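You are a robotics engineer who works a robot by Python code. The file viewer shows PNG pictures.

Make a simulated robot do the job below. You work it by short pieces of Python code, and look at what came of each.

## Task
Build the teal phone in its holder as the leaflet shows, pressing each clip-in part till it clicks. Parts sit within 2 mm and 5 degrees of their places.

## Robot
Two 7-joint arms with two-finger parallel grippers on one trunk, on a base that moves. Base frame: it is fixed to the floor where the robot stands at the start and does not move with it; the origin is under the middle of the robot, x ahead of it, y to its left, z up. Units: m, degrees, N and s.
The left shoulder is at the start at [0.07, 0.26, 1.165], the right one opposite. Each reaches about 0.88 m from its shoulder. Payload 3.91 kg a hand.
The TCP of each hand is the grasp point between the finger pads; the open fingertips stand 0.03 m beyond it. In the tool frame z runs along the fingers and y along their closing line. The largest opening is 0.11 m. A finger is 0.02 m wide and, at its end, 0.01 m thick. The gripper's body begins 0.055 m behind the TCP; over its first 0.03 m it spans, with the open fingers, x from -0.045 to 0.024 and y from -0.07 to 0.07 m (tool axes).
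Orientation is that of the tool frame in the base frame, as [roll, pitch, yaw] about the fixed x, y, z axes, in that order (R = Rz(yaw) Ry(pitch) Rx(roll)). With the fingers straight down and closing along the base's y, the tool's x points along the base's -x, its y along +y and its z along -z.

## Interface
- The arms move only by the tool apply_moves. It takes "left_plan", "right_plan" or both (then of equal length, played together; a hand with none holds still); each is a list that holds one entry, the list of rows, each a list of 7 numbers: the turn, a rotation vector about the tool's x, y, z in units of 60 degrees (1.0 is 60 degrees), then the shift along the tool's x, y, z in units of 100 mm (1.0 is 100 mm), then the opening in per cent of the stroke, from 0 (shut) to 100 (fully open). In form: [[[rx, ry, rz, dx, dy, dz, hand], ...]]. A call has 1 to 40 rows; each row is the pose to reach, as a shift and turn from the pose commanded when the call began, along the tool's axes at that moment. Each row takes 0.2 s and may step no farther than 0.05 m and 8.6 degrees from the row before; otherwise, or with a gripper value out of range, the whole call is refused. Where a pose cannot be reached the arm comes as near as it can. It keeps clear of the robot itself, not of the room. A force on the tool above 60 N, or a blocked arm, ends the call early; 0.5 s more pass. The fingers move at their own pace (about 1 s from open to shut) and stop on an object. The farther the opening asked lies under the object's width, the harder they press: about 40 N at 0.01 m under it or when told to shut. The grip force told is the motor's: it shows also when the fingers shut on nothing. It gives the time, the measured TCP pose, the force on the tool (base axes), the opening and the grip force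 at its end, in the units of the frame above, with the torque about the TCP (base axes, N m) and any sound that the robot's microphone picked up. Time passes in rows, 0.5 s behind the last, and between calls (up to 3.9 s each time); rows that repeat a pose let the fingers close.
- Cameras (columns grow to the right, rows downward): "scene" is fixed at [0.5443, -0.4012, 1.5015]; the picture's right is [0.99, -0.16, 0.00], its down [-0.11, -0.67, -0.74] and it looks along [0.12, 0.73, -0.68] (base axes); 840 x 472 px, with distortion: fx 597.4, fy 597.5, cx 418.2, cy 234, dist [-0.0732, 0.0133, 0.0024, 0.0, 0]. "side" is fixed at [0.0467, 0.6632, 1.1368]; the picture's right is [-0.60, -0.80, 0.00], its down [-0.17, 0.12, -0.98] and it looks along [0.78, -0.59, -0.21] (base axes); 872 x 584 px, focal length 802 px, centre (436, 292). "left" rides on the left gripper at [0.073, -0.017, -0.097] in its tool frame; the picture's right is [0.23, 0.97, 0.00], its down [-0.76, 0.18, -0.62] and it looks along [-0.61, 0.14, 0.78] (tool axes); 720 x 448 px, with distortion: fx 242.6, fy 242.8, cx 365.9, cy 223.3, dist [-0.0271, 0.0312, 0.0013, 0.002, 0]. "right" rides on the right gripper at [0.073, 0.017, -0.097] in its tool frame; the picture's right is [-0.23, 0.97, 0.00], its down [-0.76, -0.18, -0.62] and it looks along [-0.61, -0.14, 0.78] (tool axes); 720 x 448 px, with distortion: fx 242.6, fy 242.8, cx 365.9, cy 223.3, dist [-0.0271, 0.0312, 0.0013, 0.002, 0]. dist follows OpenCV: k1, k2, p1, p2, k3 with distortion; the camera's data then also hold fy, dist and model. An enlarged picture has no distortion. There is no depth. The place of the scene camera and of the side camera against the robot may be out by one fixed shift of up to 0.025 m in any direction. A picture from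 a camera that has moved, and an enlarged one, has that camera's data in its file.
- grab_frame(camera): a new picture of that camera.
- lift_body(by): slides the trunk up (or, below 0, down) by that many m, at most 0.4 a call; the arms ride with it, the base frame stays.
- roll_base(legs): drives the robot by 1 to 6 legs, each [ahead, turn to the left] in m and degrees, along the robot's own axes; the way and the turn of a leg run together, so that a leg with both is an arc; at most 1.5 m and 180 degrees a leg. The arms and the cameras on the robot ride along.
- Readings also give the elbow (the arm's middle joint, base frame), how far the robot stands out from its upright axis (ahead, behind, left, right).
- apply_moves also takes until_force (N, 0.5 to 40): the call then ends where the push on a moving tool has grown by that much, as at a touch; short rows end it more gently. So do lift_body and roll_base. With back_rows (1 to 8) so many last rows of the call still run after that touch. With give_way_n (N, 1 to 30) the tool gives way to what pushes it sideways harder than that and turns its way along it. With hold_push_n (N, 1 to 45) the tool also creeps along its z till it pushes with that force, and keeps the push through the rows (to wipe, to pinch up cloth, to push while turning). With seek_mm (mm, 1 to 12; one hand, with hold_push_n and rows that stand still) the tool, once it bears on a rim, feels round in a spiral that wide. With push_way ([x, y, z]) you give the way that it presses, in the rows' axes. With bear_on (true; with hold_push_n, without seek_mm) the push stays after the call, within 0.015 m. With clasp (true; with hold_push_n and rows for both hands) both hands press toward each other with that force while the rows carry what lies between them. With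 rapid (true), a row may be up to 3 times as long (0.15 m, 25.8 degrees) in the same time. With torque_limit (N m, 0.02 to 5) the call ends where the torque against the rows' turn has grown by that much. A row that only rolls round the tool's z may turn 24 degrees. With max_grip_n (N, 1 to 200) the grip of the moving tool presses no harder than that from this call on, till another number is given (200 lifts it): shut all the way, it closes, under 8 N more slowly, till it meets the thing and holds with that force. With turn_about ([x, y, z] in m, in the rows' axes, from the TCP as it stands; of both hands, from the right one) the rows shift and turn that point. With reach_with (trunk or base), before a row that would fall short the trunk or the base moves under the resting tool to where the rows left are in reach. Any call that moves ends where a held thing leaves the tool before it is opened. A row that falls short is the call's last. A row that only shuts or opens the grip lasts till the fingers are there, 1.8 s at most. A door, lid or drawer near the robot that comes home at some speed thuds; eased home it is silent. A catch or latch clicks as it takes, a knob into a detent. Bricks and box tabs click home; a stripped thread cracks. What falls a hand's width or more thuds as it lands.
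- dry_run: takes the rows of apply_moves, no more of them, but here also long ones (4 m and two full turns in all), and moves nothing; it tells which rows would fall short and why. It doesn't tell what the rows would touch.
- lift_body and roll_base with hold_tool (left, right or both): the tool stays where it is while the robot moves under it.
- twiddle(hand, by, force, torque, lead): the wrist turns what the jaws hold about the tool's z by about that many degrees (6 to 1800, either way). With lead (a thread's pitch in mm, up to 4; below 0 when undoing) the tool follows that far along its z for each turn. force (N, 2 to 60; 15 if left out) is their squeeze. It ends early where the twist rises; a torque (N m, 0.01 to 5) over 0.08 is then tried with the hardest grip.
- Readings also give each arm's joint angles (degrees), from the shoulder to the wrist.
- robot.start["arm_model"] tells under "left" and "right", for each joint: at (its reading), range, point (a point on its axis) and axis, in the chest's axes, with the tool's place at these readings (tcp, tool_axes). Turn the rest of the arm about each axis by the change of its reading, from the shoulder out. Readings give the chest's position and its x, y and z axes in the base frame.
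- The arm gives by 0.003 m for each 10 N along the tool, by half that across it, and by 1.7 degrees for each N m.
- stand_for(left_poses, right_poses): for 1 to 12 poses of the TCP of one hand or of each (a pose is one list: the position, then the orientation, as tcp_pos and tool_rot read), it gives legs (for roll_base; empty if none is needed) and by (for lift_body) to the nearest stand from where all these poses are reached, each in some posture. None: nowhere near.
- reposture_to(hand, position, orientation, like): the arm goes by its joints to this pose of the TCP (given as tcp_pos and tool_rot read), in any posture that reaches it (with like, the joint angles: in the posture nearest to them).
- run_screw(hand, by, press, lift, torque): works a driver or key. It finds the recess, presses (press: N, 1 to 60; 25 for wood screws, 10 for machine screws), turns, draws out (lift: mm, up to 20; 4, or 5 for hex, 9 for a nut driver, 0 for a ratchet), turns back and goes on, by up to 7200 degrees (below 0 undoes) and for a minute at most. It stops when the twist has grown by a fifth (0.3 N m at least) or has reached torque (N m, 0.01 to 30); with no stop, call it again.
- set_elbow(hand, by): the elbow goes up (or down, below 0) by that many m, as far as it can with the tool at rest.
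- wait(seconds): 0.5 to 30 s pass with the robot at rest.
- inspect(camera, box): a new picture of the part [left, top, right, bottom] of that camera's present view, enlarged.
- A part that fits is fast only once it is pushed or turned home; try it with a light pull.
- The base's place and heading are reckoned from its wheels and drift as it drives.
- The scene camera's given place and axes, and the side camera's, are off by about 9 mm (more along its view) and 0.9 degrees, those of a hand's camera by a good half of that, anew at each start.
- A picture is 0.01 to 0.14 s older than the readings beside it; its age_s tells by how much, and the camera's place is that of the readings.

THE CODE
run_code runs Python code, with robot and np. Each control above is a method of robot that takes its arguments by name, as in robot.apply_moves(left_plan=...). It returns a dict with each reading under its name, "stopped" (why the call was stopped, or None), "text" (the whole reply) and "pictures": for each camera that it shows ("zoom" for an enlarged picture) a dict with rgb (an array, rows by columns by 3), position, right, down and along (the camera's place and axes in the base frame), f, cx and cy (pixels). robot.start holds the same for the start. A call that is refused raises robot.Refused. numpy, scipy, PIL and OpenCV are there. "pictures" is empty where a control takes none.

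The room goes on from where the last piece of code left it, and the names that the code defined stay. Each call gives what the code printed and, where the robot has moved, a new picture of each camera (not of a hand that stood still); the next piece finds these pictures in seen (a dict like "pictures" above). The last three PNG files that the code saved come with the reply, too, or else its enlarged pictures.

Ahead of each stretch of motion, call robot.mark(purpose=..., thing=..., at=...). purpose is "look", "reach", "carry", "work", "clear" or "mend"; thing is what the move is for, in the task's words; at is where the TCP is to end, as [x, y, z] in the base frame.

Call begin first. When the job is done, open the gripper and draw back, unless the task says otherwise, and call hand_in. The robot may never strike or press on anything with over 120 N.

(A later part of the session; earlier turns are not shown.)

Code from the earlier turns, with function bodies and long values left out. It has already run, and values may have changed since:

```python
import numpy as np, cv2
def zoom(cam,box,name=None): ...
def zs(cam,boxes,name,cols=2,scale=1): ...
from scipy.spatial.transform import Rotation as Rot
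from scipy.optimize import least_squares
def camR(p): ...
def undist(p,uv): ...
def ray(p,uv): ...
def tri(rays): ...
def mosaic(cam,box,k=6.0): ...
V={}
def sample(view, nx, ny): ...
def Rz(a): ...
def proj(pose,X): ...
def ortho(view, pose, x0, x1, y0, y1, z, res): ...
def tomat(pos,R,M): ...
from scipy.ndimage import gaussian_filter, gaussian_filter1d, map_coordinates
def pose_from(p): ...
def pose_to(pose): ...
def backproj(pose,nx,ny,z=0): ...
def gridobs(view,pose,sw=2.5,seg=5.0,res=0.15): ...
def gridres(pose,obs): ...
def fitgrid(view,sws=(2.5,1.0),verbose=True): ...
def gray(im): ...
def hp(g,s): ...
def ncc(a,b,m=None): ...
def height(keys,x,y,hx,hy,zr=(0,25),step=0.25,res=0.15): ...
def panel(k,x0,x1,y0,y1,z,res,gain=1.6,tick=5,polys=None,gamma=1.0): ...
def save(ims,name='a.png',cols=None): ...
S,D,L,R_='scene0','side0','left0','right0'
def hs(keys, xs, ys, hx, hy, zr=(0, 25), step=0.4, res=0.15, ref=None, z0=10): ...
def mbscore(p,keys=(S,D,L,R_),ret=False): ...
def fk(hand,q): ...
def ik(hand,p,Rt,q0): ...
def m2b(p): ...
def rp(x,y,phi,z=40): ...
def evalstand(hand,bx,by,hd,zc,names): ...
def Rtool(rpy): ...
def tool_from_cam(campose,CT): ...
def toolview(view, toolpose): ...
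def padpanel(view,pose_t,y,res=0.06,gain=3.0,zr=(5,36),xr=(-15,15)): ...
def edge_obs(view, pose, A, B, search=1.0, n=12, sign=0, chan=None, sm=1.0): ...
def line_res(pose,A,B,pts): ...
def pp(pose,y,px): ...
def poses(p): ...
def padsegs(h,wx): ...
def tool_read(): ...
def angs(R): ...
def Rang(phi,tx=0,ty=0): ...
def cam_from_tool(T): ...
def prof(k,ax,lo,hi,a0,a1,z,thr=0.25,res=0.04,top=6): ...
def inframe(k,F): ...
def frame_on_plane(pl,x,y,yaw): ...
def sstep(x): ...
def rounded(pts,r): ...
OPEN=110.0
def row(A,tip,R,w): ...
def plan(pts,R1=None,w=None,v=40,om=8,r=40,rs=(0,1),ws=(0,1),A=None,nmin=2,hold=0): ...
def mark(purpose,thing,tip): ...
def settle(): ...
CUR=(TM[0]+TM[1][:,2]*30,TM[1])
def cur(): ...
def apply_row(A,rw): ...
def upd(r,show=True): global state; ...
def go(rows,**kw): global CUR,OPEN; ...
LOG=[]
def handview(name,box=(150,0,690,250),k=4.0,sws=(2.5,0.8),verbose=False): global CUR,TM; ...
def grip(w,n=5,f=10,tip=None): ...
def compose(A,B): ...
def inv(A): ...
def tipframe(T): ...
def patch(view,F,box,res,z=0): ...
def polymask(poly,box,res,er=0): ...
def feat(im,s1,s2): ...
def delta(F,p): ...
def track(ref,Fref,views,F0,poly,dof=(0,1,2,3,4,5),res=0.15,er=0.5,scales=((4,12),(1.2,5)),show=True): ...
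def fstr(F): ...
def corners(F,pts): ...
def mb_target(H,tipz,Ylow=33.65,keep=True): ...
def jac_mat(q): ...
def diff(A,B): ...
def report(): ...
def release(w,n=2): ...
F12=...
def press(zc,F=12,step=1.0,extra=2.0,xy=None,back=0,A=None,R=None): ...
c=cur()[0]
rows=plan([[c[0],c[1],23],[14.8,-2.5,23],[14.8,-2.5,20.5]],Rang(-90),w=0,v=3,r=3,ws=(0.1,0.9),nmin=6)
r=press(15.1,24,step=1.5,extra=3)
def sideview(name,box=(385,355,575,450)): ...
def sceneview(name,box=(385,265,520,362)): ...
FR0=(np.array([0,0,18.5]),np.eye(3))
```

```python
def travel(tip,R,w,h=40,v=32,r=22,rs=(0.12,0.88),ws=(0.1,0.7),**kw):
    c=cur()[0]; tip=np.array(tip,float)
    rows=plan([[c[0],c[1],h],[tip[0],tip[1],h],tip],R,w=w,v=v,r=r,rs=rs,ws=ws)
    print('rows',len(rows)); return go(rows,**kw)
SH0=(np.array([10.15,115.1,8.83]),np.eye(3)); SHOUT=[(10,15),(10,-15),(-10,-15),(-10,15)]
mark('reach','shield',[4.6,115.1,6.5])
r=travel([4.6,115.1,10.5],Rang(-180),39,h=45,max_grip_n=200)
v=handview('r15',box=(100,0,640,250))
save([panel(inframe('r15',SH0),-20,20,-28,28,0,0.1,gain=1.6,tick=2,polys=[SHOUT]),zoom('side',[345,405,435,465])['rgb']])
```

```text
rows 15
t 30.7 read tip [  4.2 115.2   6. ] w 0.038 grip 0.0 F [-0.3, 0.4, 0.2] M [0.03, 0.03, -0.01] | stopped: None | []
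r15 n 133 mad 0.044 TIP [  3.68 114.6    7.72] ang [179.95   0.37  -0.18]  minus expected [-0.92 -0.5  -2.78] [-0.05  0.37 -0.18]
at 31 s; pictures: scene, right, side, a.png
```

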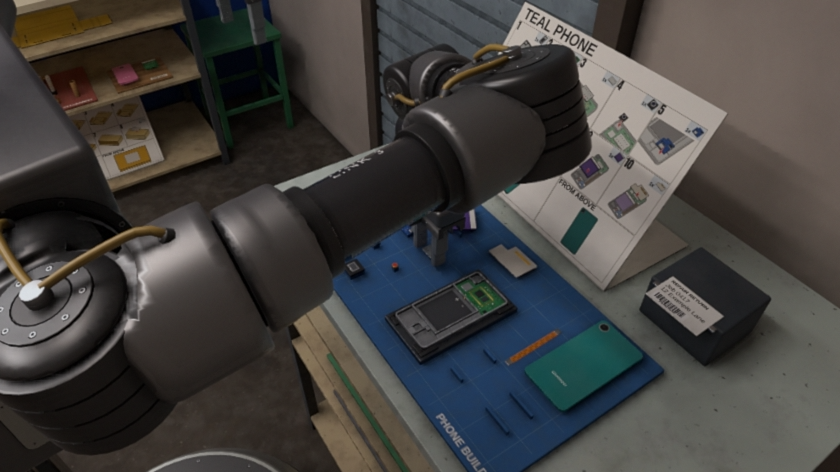

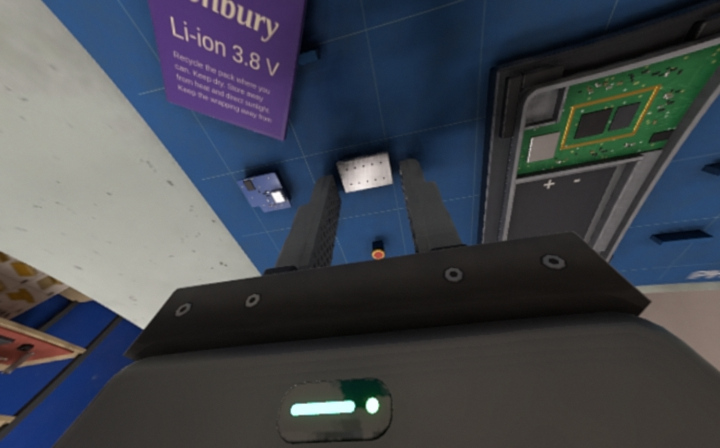

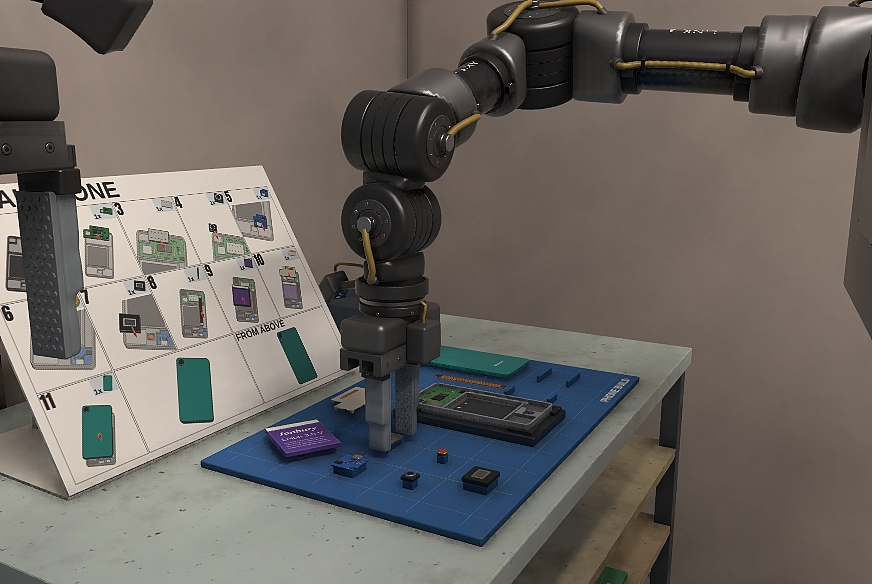

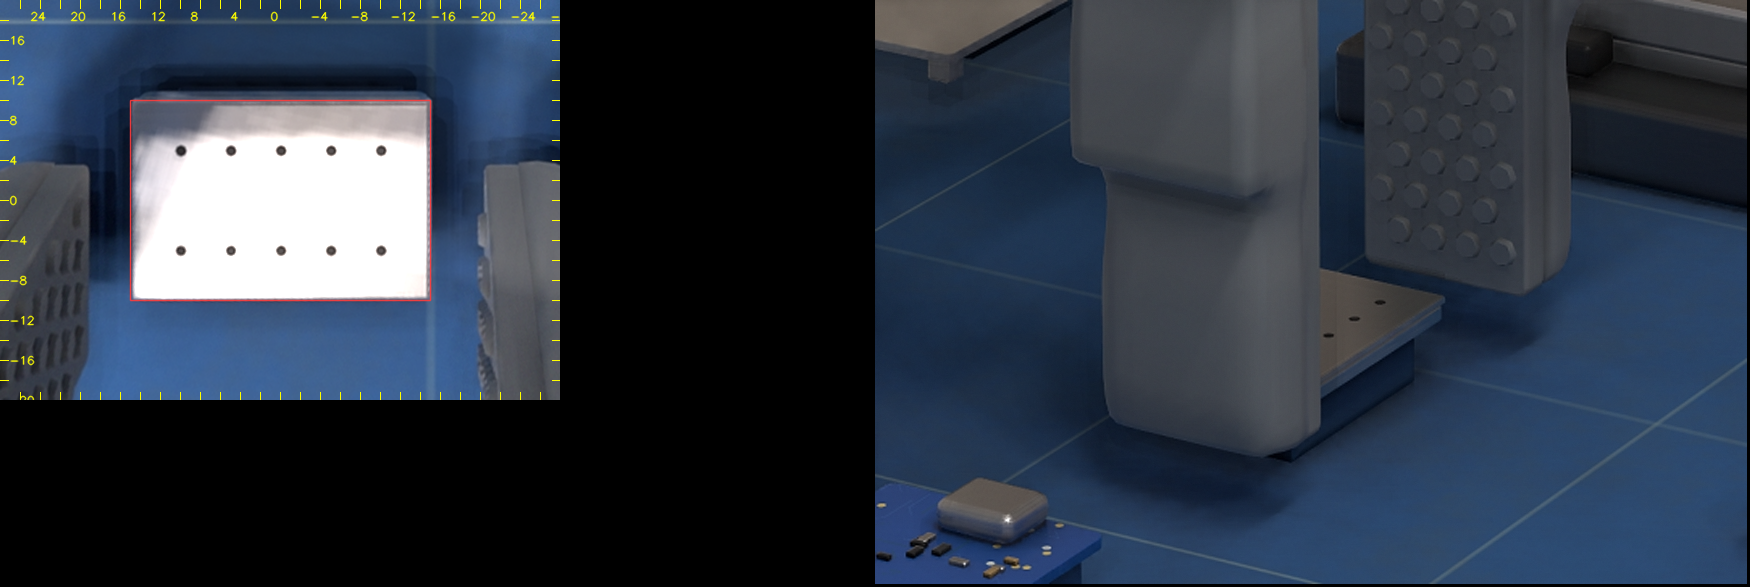

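```python
upd(robot.wait(seconds=1.0),False)
v=handview('r16',box=(100,0,640,250))
def grip(w,n=5,f=10,tip=None,R=None):
    A=cur(); tip=A[0] if tip is None else np.array(tip,float); R=A[1] if R is None else R
    rv=Rot.from_matrix(R@A[1].T).as_rotvec()
    rows=[row(A,A[0]+(tip-A[0])*min(1,(i+1)/2),Rot.from_rotvec(rv*min(1,(i+1)/2)).as_matrix()@A[1],OPEN+(w-OPEN)*min(1,(i+1)/max(1,n-2))) for i in range(n)]
    return go(rows,max_grip_n=f)
r=grip(27.3,n=6,f=8,tip=[4.4,115.1,6.6])
v=handview('r17',box=(100,0,640,250))
SH=track('r15',SH0,'r17',SH0,SHOUT,dof=(0,1,5),er=1.5,res=0.1)
save([panel(inframe('r17',SH),-20,20,-28,28,0,0.1,gain=1.2,tick=2,polys=[SHOUT]),zoom('side',[345,405,435,465])['rgb']])
```

```text
r16 n 133 mad 0.041 TIP [  3.8  114.38   7.9 ] ang [179.99   0.33  -0.19]  minus expected [ 0.12 -0.23  0.18] [ 0.04 -0.04 -0.01]
t 33.4 read tip [  4.2 114.4   6.7] w 0.0297 grip 6.1 F [0.1, -0.3, 0.1] M [-0.01, 0.02, 0.01] | stopped: None | ['right_mean force: [-0.03, 0.05, 0.26]']
r17 n 117 mad 0.028 TIP [  4.67 115.28   7.14] ang [179.99   0.27  -0.15]  minus expected [0.27 0.18 0.54] [-0.01 -0.06  0.04]
track d [-0.11  0.33  0.    0.    0.   -1.27] ncc 0.89 -> pos [ 10.04 115.43   8.83] roll/pitch/yaw [ 0.    0.   -1.27]
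at 33 s; pictures: scene, right, side, a.png
```

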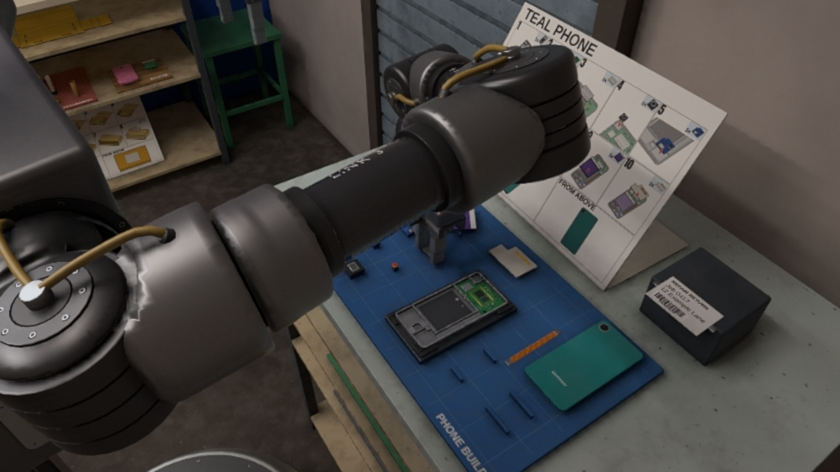

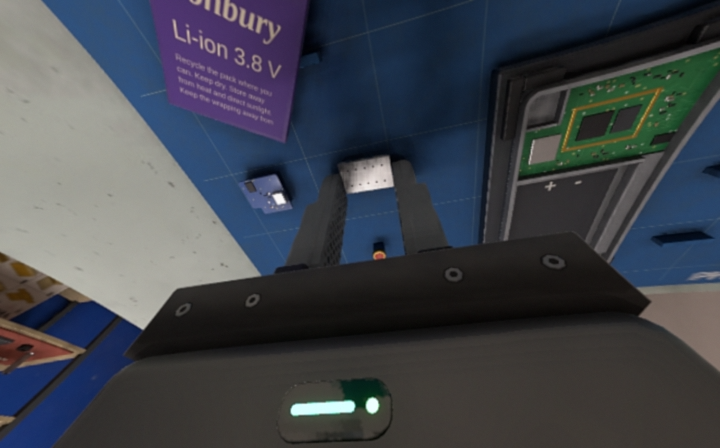

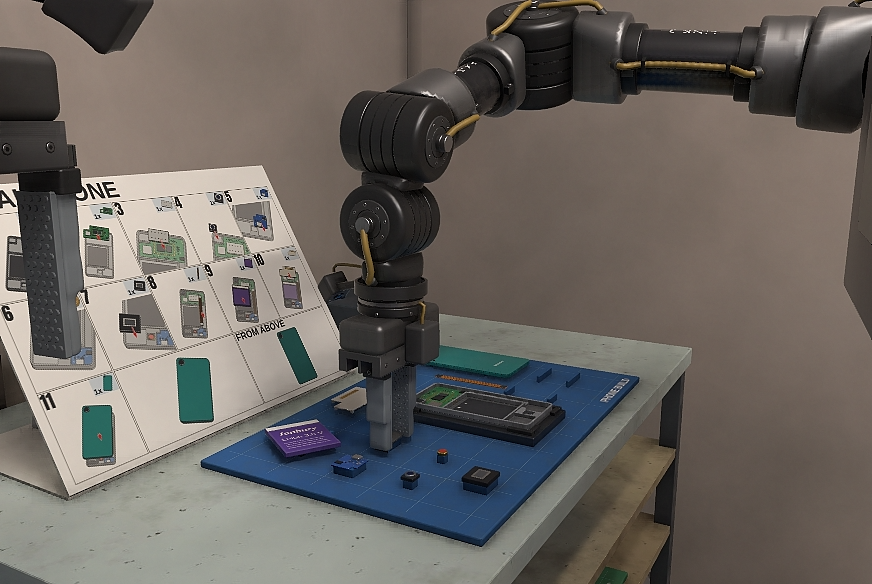

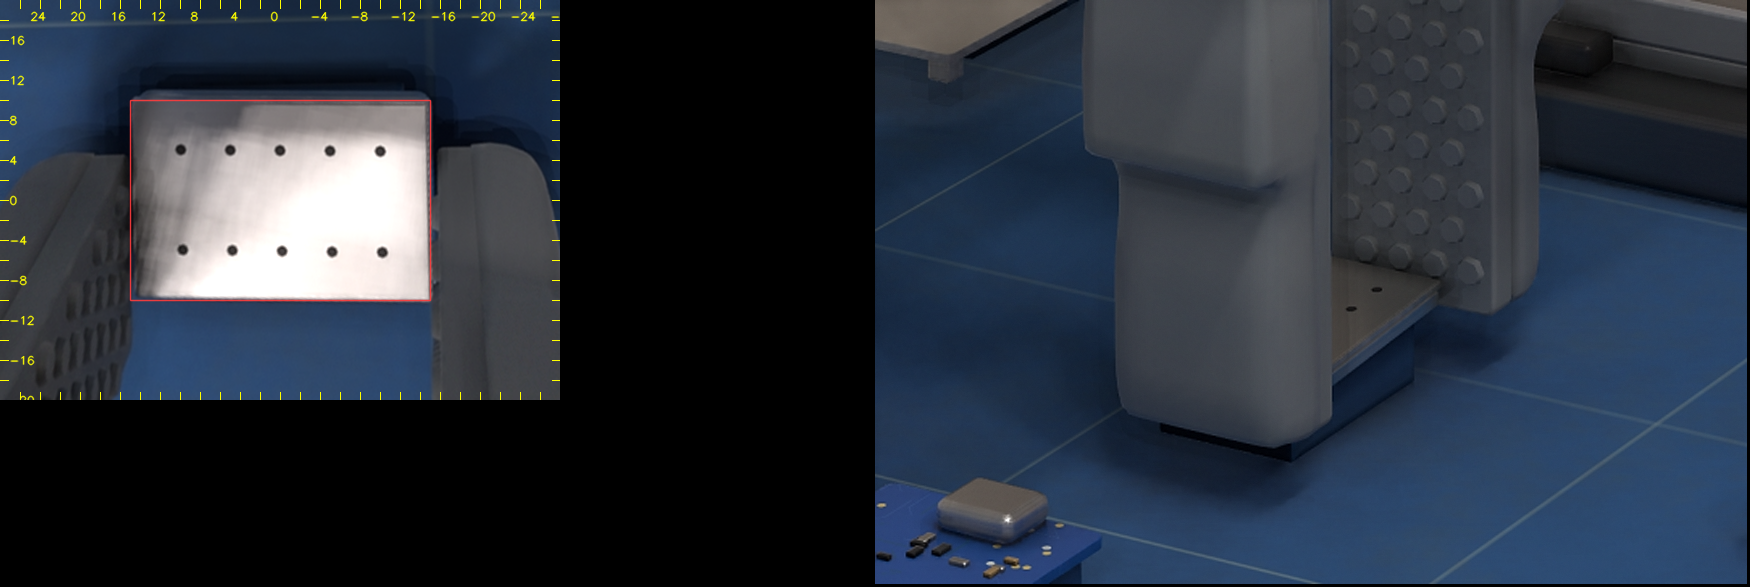

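```python
def blobs(view,F,pts,rad=1.2,dark=True,z=0):
    w=inframe(view,F); out=[]; res=0.04
    for x,y in pts:
        im,m=ortho(w,w['pose'],x-rad,x+rad,y-rad,y+rad,z,res); g=gaussian_filter(im.mean(-1),1.5)
        if not dark: g=-g
        bg=np.percentile(g,60); t=(bg+g.min())/2; wgt=np.clip(t-g,0,None)
        if wgt.sum()==0: out.append((np.nan,np.nan)); continue
        r_,c_=np.indices(g.shape); X=x+rad-res*(wgt*r_).sum()/wgt.sum(); Y=y+rad-res*(wgt*c_).sum()/wgt.sum()
        out.append(proj(w['pose'],[X,Y,z]))
    return np.array(out)
DOTS=[(x,y) for x in (-5,5) for y in (-10,-5,0,5,10)]
def dotpose(views,F0,dof=range(6),pts=DOTS,rad=1.5):
    dof=list(dof); P=np.c_[np.array(pts,float),np.zeros(len(pts))]
    for it in range(2):
        obs=[(V[k],blobs(k,F0,pts,rad if it==0 else 1.0)) for k in views]
        def full(p): q=np.zeros(6); q[dof]=p; return q
        def f(p):
            F=delta(F0,full(p)); W=F[0]+P@F[1].T
            return np.nan_to_num(np.concatenate([((np.stack(proj(v['pose'],W),1)-o)*np.linalg.norm(v['pose'][0]-F[0])).ravel() for v,o in obs]))
        r=least_squares(f,np.zeros(len(dof)),loss='soft_l1',f_scale=0.05); F0=delta(F0,full(r.x))
    print('dots',fstr(F0),'rms %.3f'%np.sqrt(np.mean(r.fun**2))); return F0
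dotpose(['r15'],SH0); dotpose(['r15',S,D],SH0); SH=dotpose(['r17'],SH); SH=dotpose(['r17'],(SH[0]*[1,1,0]+[0,0,8.83],Rz(-0.5)),dof=(0,1,3,4,5))
```

```text
dots pos [ 10.22 115.     9.03] roll/pitch/yaw [ 0.18 -0.11 -0.06] rms 0.003
dots pos [ 10.18 115.12   8.9 ] roll/pitch/yaw [0.02 0.   0.01] rms 0.049
dots pos [ 10.53 115.24   9.87] roll/pitch/yaw [-3.58 -0.17 -0.1 ] rms 0.005
dots pos [ 10.02 115.37   8.83] roll/pitch/yaw [-3.05  0.58 -0.29] rms 0.040
at 33 s; pictures: none, as the robot has not moved
```

```python
SH=dotpose(['r17'],SH); HELD=compose(inv(CUR),SH)
def place_tip(H,xy,yaw,tipz,R=None):
    # tip pose that puts the held part's origin over xy at that yaw, keeping the hand's tilt
    R=CUR[1] if R is None else R
    e=Rot.from_matrix(R@H[1]).as_euler('xyz',degrees=True)
    R=Rz(yaw-e[2])@R
    off=R@H[0]; return (np.array([xy[0]-off[0],xy[1]-off[1],tipz]),R)
TT=place_tip(HELD,(15.3,-2.83),0,25); print(TT[0],angs(TT[1]))
mark('carry','shield',[TT[0][0],TT[0][1],16.5])
r=travel(TT[0],TT[1],None,h=40,v=24)
upd(robot.wait(seconds=0.5),False)
v=handview('r18',box=(100,0,640,250))
SH=dotpose(['r18'],compose(CUR,HELD))
save([panel('r18',-15,45,-45,45,14.1,0.1,gain=1.4,tick=2)])
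```

```text
dots pos [ 10.53 115.24   9.87] roll/pitch/yaw [-3.58 -0.17 -0.1 ] rms 0.005
[ 9.4394267  -2.79732303 25.        ] [-179.91718812    0.27429022   -0.14985799]
rows 9
t 35.6 read tip [ 7.2 -2.9 25.3] w 0.0297 grip 5.8 F [0.2, -0.2, 0.3] M [0.02, -0.02, 0.0] | stopped: None | []
r18 n 242 mad 0.028 TIP [ 7.64 -2.08 25.66] ang [-179.98    0.17    0.  ]  minus expected [-1.8   0.72  0.66] [-0.06 -0.11  0.15]
dots pos [13.49 -2.11 28.34] roll/pitch/yaw [-3.63 -0.04 -0.07] rms 0.004
at 36 s; pictures: scene, right, side, a.png
```

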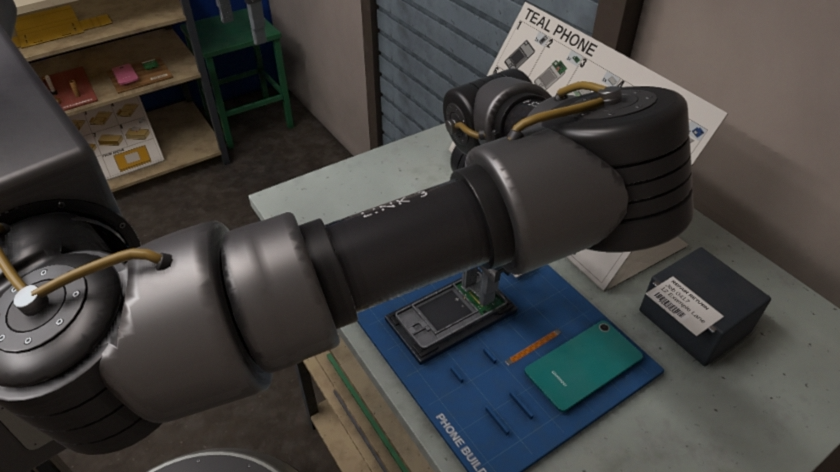

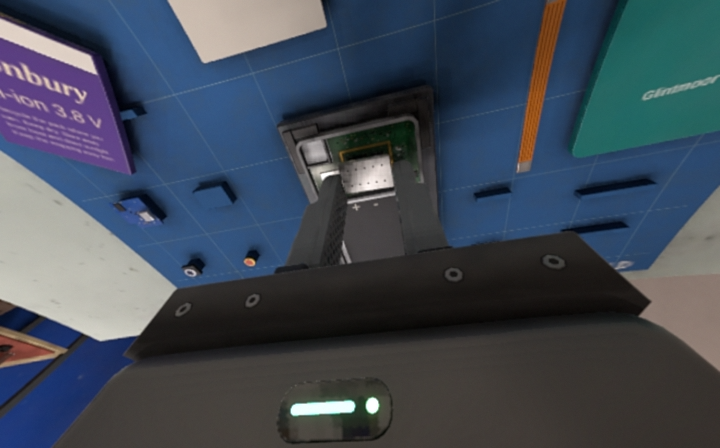

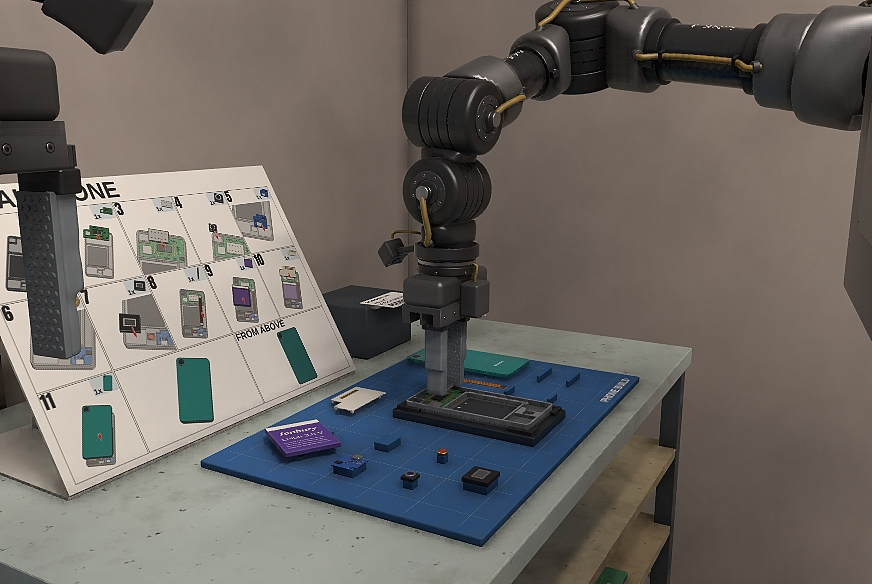

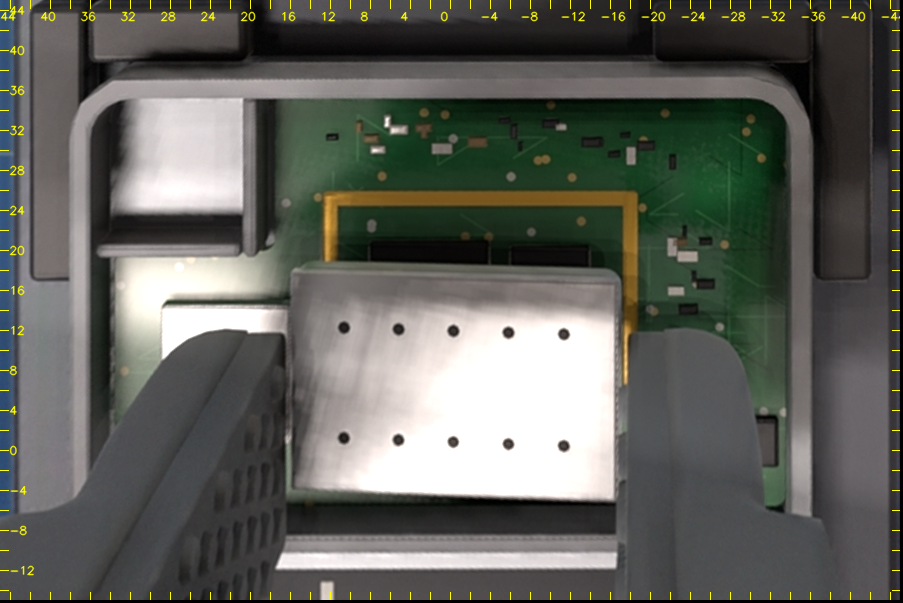

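```python
HELD=compose(inv(CUR),SH)
TT=place_tip(HELD,(15.15,-3.1),-0.07,16.5); print(TT[0],angs(TT[1]))
rows=plan([TT[0]+[0,0,4],TT[0]],v=2.5,r=2)
mark('carry','shield',TT[0])
r=go(rows,until_force=4); print(len(rows))
v=handview('r19',box=(100,0,640,250))
SH=dotpose(['r19'],compose(CUR,HELD))
```

```text
[ 9.30407315 -3.06735059 16.5       ] [-179.98512359    0.16812013    0.00027509]
t 37.9 read tip [10.  -5.9 15.5] w 0.0297 grip 5.5 F [-0.5, 0.9, -0.1] M [0.02, 0.02, -0.01] | stopped: None | []
6
r19 n 196 mad 0.030 TIP [10.41 -3.83 15.67] ang [-179.97    0.19    0.  ]  minus expected [ 1.1  -0.76 -0.83] [0.01 0.03 0.  ]
dots pos [16.24 -3.86 18.38] roll/pitch/yaw [-3.32  0.   -0.07] rms 0.004
at 38 s; pictures: scene, right, side, a.png
```

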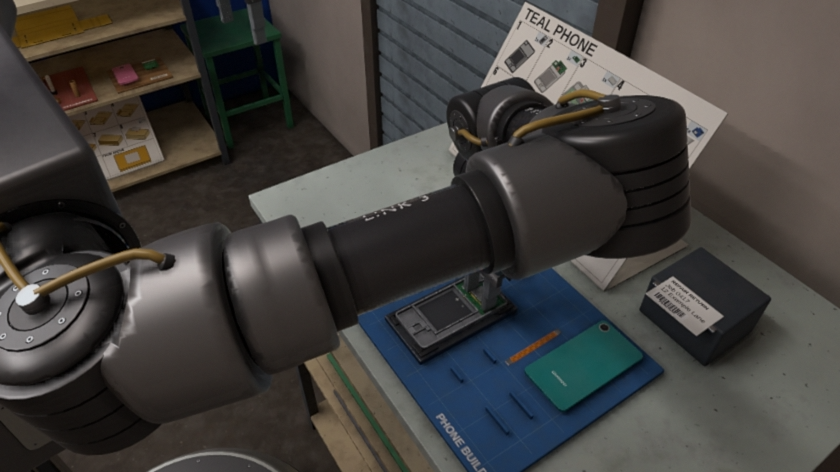

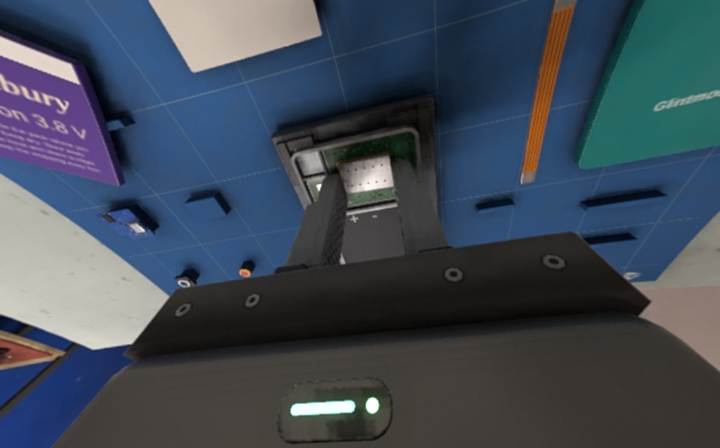

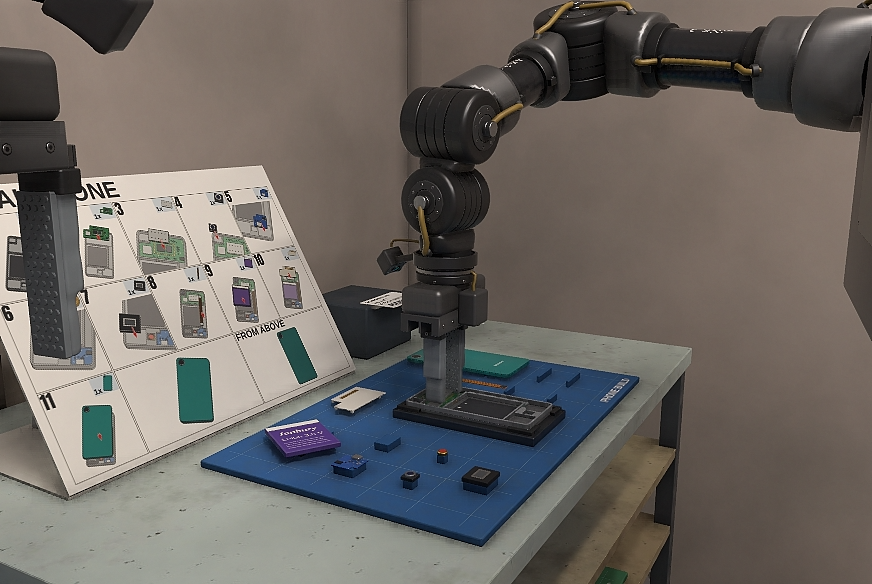

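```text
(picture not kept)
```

```python
HELD=compose(inv(CUR),SH)
c=cur()[0]; tgt=c+np.array([-0.7,0.5,0.25])
r=go(plan([tgt],v=2,nmin=2))
v=handview('r20',box=(100,0,640,250))
SH=dotpose(['r20'],compose(CUR,HELD))
```

```text
t 38.4 read tip [ 9.9 -5.9 16. ] w 0.0297 grip 5.9 F [0.1, 0.5, -0.3] M [-0.02, 0.03, 0.0] | stopped: None | []
r20 n 197 mad 0.031 TIP [10.36 -3.76 16.15] ang [-179.97    0.19    0.  ]  minus expected [ 0.66 -0.43  0.23] [-0.   -0.01  0.  ]
dots pos [16.19 -3.79 18.86] roll/pitch/yaw [-3.33  0.01 -0.07] rms 0.004
at 38 s; pictures: scene, side, a.png
```

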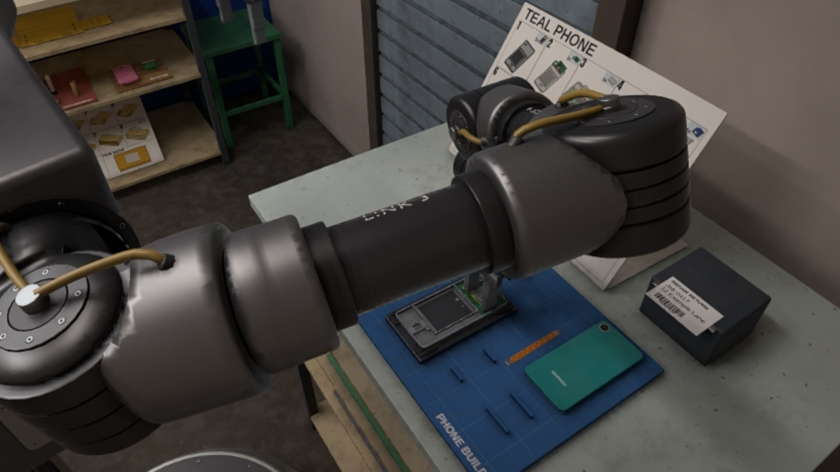

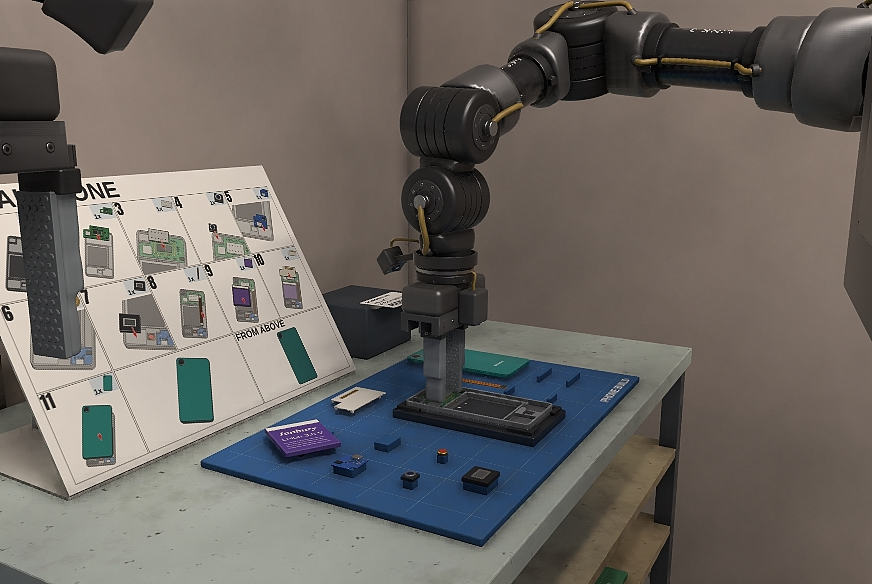

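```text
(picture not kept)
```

```python
upd(robot.wait(seconds=1.0))
v=handview('r21',box=(100,0,640,250))
def table(i0):
    c=None
    for i in range(i0,len(LOG)):
        n,e,a=LOG[i]
        c=a if c is None else compose(c,compose(inv(LOG[i-1][2]),e))
        pc=m2b(c[0]-c[1][:,2]*30)*1000; pa=m2b(a[0]-a[1][:,2]*30)*1000
        print(n,'cmd',np.round(pc,2),'act',np.round(pa,2),'err',np.round(pa-pc,2),'mat err',np.round(a[0]-c[0],2))
table([l[0] for l in LOG].index('r15'))
```

```text
t 39.4 read tip [10.  -5.8 16. ] w 0.0297 grip 6.0 F [-0.7, 0.6, -0.1] M [-0.01, 0.0, -0.01] | stopped: None | ['right_mean force: [-0.33, 0.22, 0.13]']
r21 n 198 mad 0.031 TIP [10.37 -3.75 16.19] ang [-179.97    0.19   -0.  ]  minus expected [0.   0.01 0.03] [-0.    0.   -0.01]
r15 cmd [665.63 262.31 845.9 ] act [665.63 262.31 845.9 ] err [0. 0. 0.] mat err [0. 0. 0.]
r16 cmd [665.63 262.31 845.9 ] act [665.82 262.18 846.09] err [ 0.19 -0.14  0.18] mat err [ 0.12 -0.23  0.18]
r17 cmd [665.87 263.22 844.6 ] act [666.24 263.39 845.32] err [0.37 0.17 0.72] mat err [ 0.39 -0.04  0.72]
r18 cmd [718.68 157.46 862.26] act [717.22 157.7  863.85] err [-1.46  0.23  1.59] mat err [-1.33  0.71  1.59]
r19 cmd [720.62 157.29 853.1 ] act [720.47 157.22 853.85] err [-0.15 -0.06  0.76] mat err [-0.26 -0.09  0.75]
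r20 cmd [719.77 157.46 853.35] act [720.4  157.28 854.33] err [ 0.63 -0.18  0.99] mat err [ 0.4  -0.52  0.99]
r21 cmd [719.77 157.46 853.35] act [720.4  157.29 854.37] err [ 0.62 -0.17  1.02] mat err [ 0.4  -0.51  1.02]
at 39 s; pictures: scene, side, a.png
```

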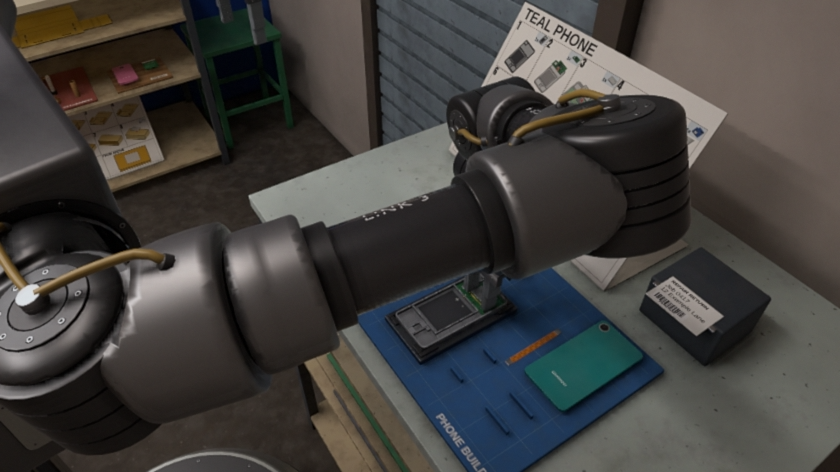

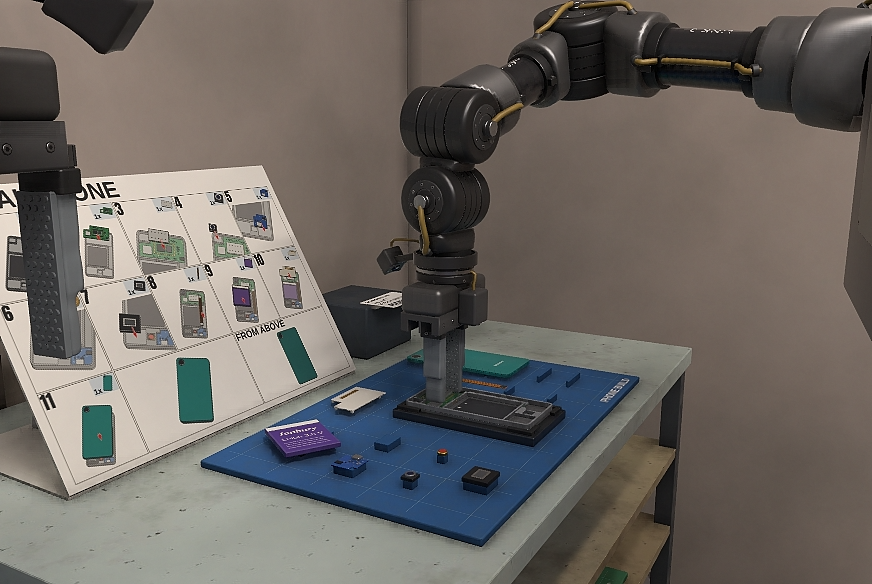

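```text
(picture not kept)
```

```python
c=cur()[0]; tgt=c+np.array([-0.75,0.45,0.0])
r=go(plan([tgt],v=2,nmin=2)); upd(robot.wait(seconds=0.5),False)
v=handview('r22',box=(100,0,640,250))
SH=dotpose(['r22'],compose(CUR,HELD))
```

```text
t 40.3 read tip [ 9.4 -4.3 17.2] w 0.0297 grip 6.1 F [0.6, 0.2, -0.8] M [-0.02, 0.03, -0.04] | stopped: None | []
r22 n 198 mad 0.029 TIP [ 8.84 -3.31 16.72] ang [-179.98    0.18   -0.01]  minus expected [-0.78 -0.01  0.54] [-0.01 -0.01 -0.01]
dots pos [14.66 -3.34 19.42] roll/pitch/yaw [-3.33 -0.01 -0.08] rms 0.004
at 41 s; pictures: scene, side, a.png
```

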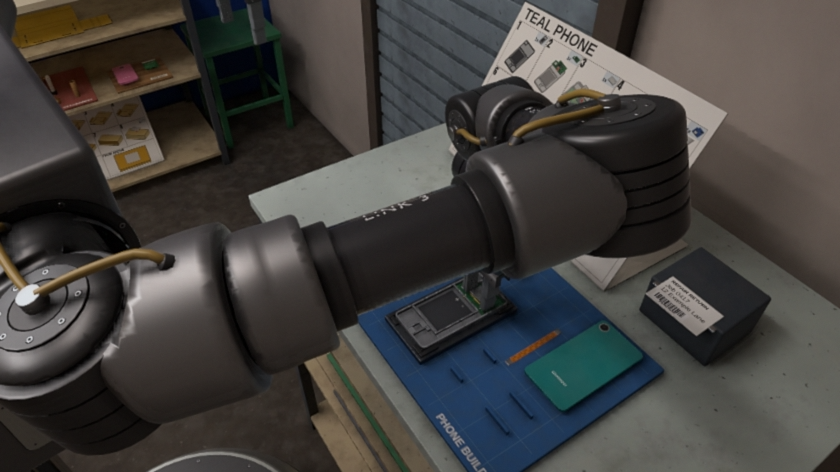

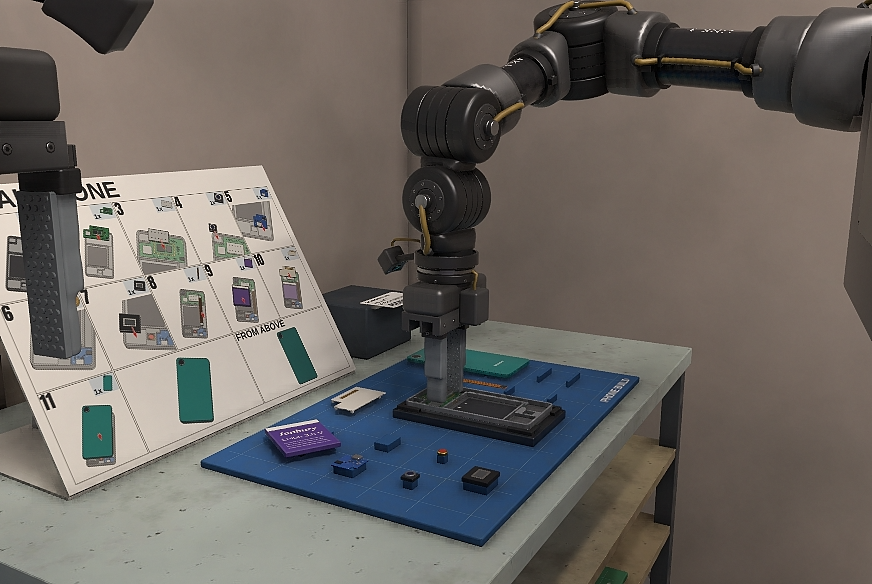

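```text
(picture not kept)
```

```python
mark('clear','shield',cur()[0])
r=release(33.5)
v=handview('r23',box=(100,0,640,250))
SH=dotpose(['r23'],(np.array([14.7,-3.3,16.2]),np.eye(3)),rad=2)
save([panel('r23',-15,45,-45,45,SH[0][2],0.1,gain=1.4,tick=2)])
```

```text
t 41.4 read tip [ 9.6 -4.1 16.9] w 0.0336 grip 0.0 F [0.8, -0.4, 0.2] M [-0.01, -0.02, 0.0] | stopped: None | ['right_mean force: [0.17, 0.27, 0.03]']
r23 n 197 mad 0.029 TIP [ 8.99 -3.18 16.57] ang [-179.97    0.17    0.01]  minus expected [ 0.15  0.13 -0.15] [ 0.   -0.01  0.01]
dots pos [14.85 -3.42 17.75] roll/pitch/yaw [ 0.11  0.01 -0.05] rms 0.005
at 41 s; pictures: scene, right, side, a.png
```

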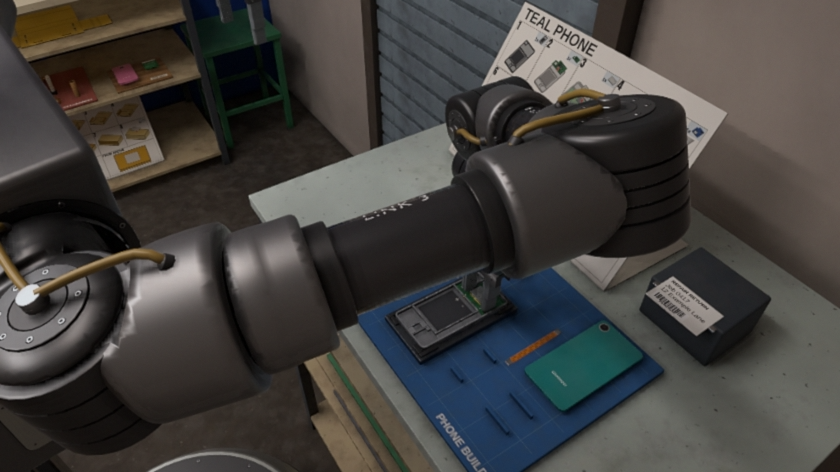

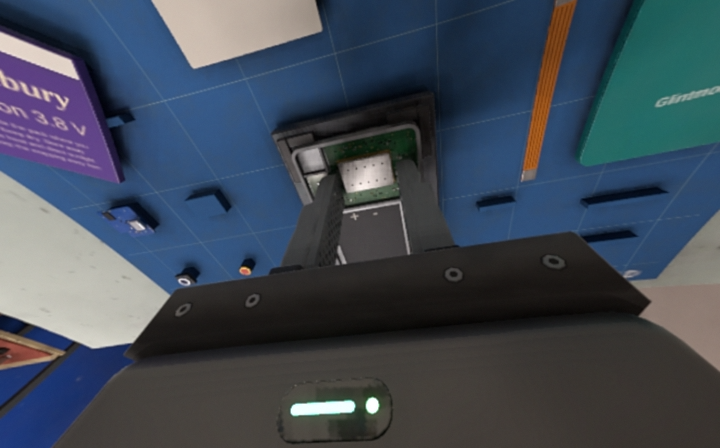

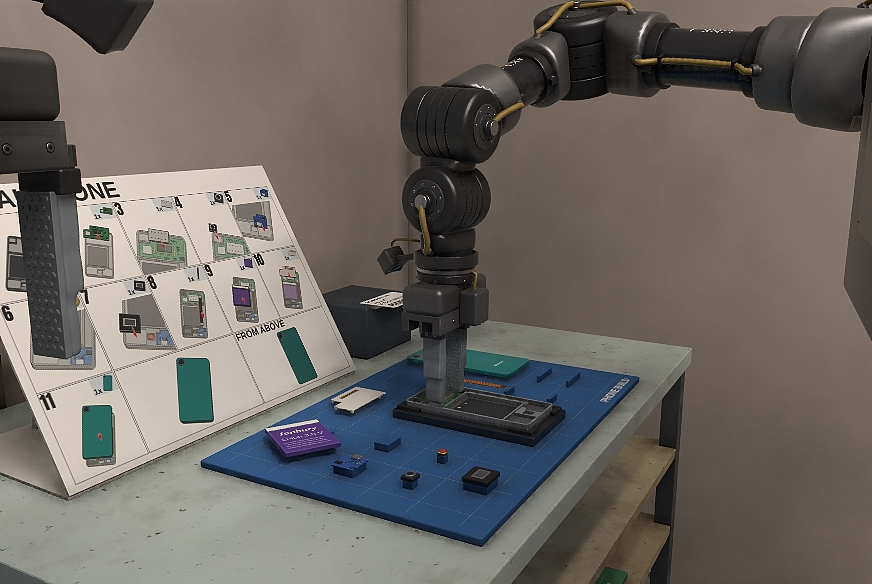

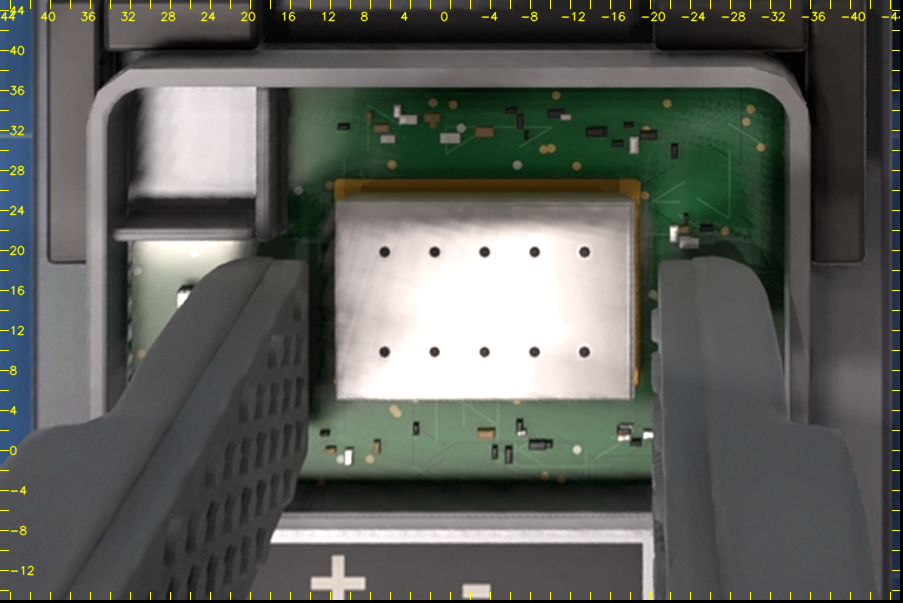

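```python
def over(xy,z,zup,R=None,w=1.0,v=3,ws=(0.3,0.7),nmin=6):
    c=cur()[0]
    rows=plan([[c[0],c[1],zup],[xy[0],xy[1],zup],[xy[0],xy[1],z]],R,w=w,v=v,r=2.5,ws=ws,rs=(0.2,0.8),nmin=nmin)
    return go(rows,max_grip_n=200)
mark('work','shield',[14.9,-3.3,16])
r=over((14.9,-3.3),21.5,24)
r=press(17.6,16,extra=4)
v=handview('r24',box=(100,0,640,250))
print(r['text'][-400:])
save([panel('r24',-15,45,-45,45,16,0.1,gain=1.4,tick=2),zoom('side',[395,365,485,425])['rgb']])
```

```text
t 43.0 read tip [14.9 -3.  21.8] w 0.0002 grip 30.9 F [-0.5, -0.6, 0.5] M [0.01, 0.02, 0.01] | stopped: None | []
t 45.6 read tip [14.4 -3.  14.9] w 0.0002 grip 30.9 F [0.2, 0.9, 3.0] M [0.06, 0.02, -0.02] | stopped: stopped in row 10 (right hand): the force on the tool changed by as much as was asked; the commanded pose now lies on the row's line, as far along as the tool got | ['heard: snap', "stopped in row 10 (right hand): the force on the tool changed by as much as was asked; the commanded pose now lies on the row's line, as far along as the tool got"]
r24 n 195 mad 0.028 TIP [15.19 -3.07 16.13] ang [-179.91    0.09    0.1 ]  minus expected [ 0.82 -0.12  1.21] [-359.86   -0.01    0.1 ]
, 0.266]
robot x, y, heading: [0.1744, 0.0511, 32.0]
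stands out: [0.619, 0.284, 0.601, 0.467]
chest position: [0.1781, 0.0516, 1.1637]
chest axes: [[0.8489, 0.5285, 0.0003], [-0.5285, 0.8489, -0.0003], [-0.0004, 0.0001, 1.0]]
heard: snap
stopped in row 10 (right hand): the force on the tool changed by as much as was asked; the commanded pose now lies on the row's line, as far along as the tool got
at 46 s; pictures: scene, right, side, a.png
```

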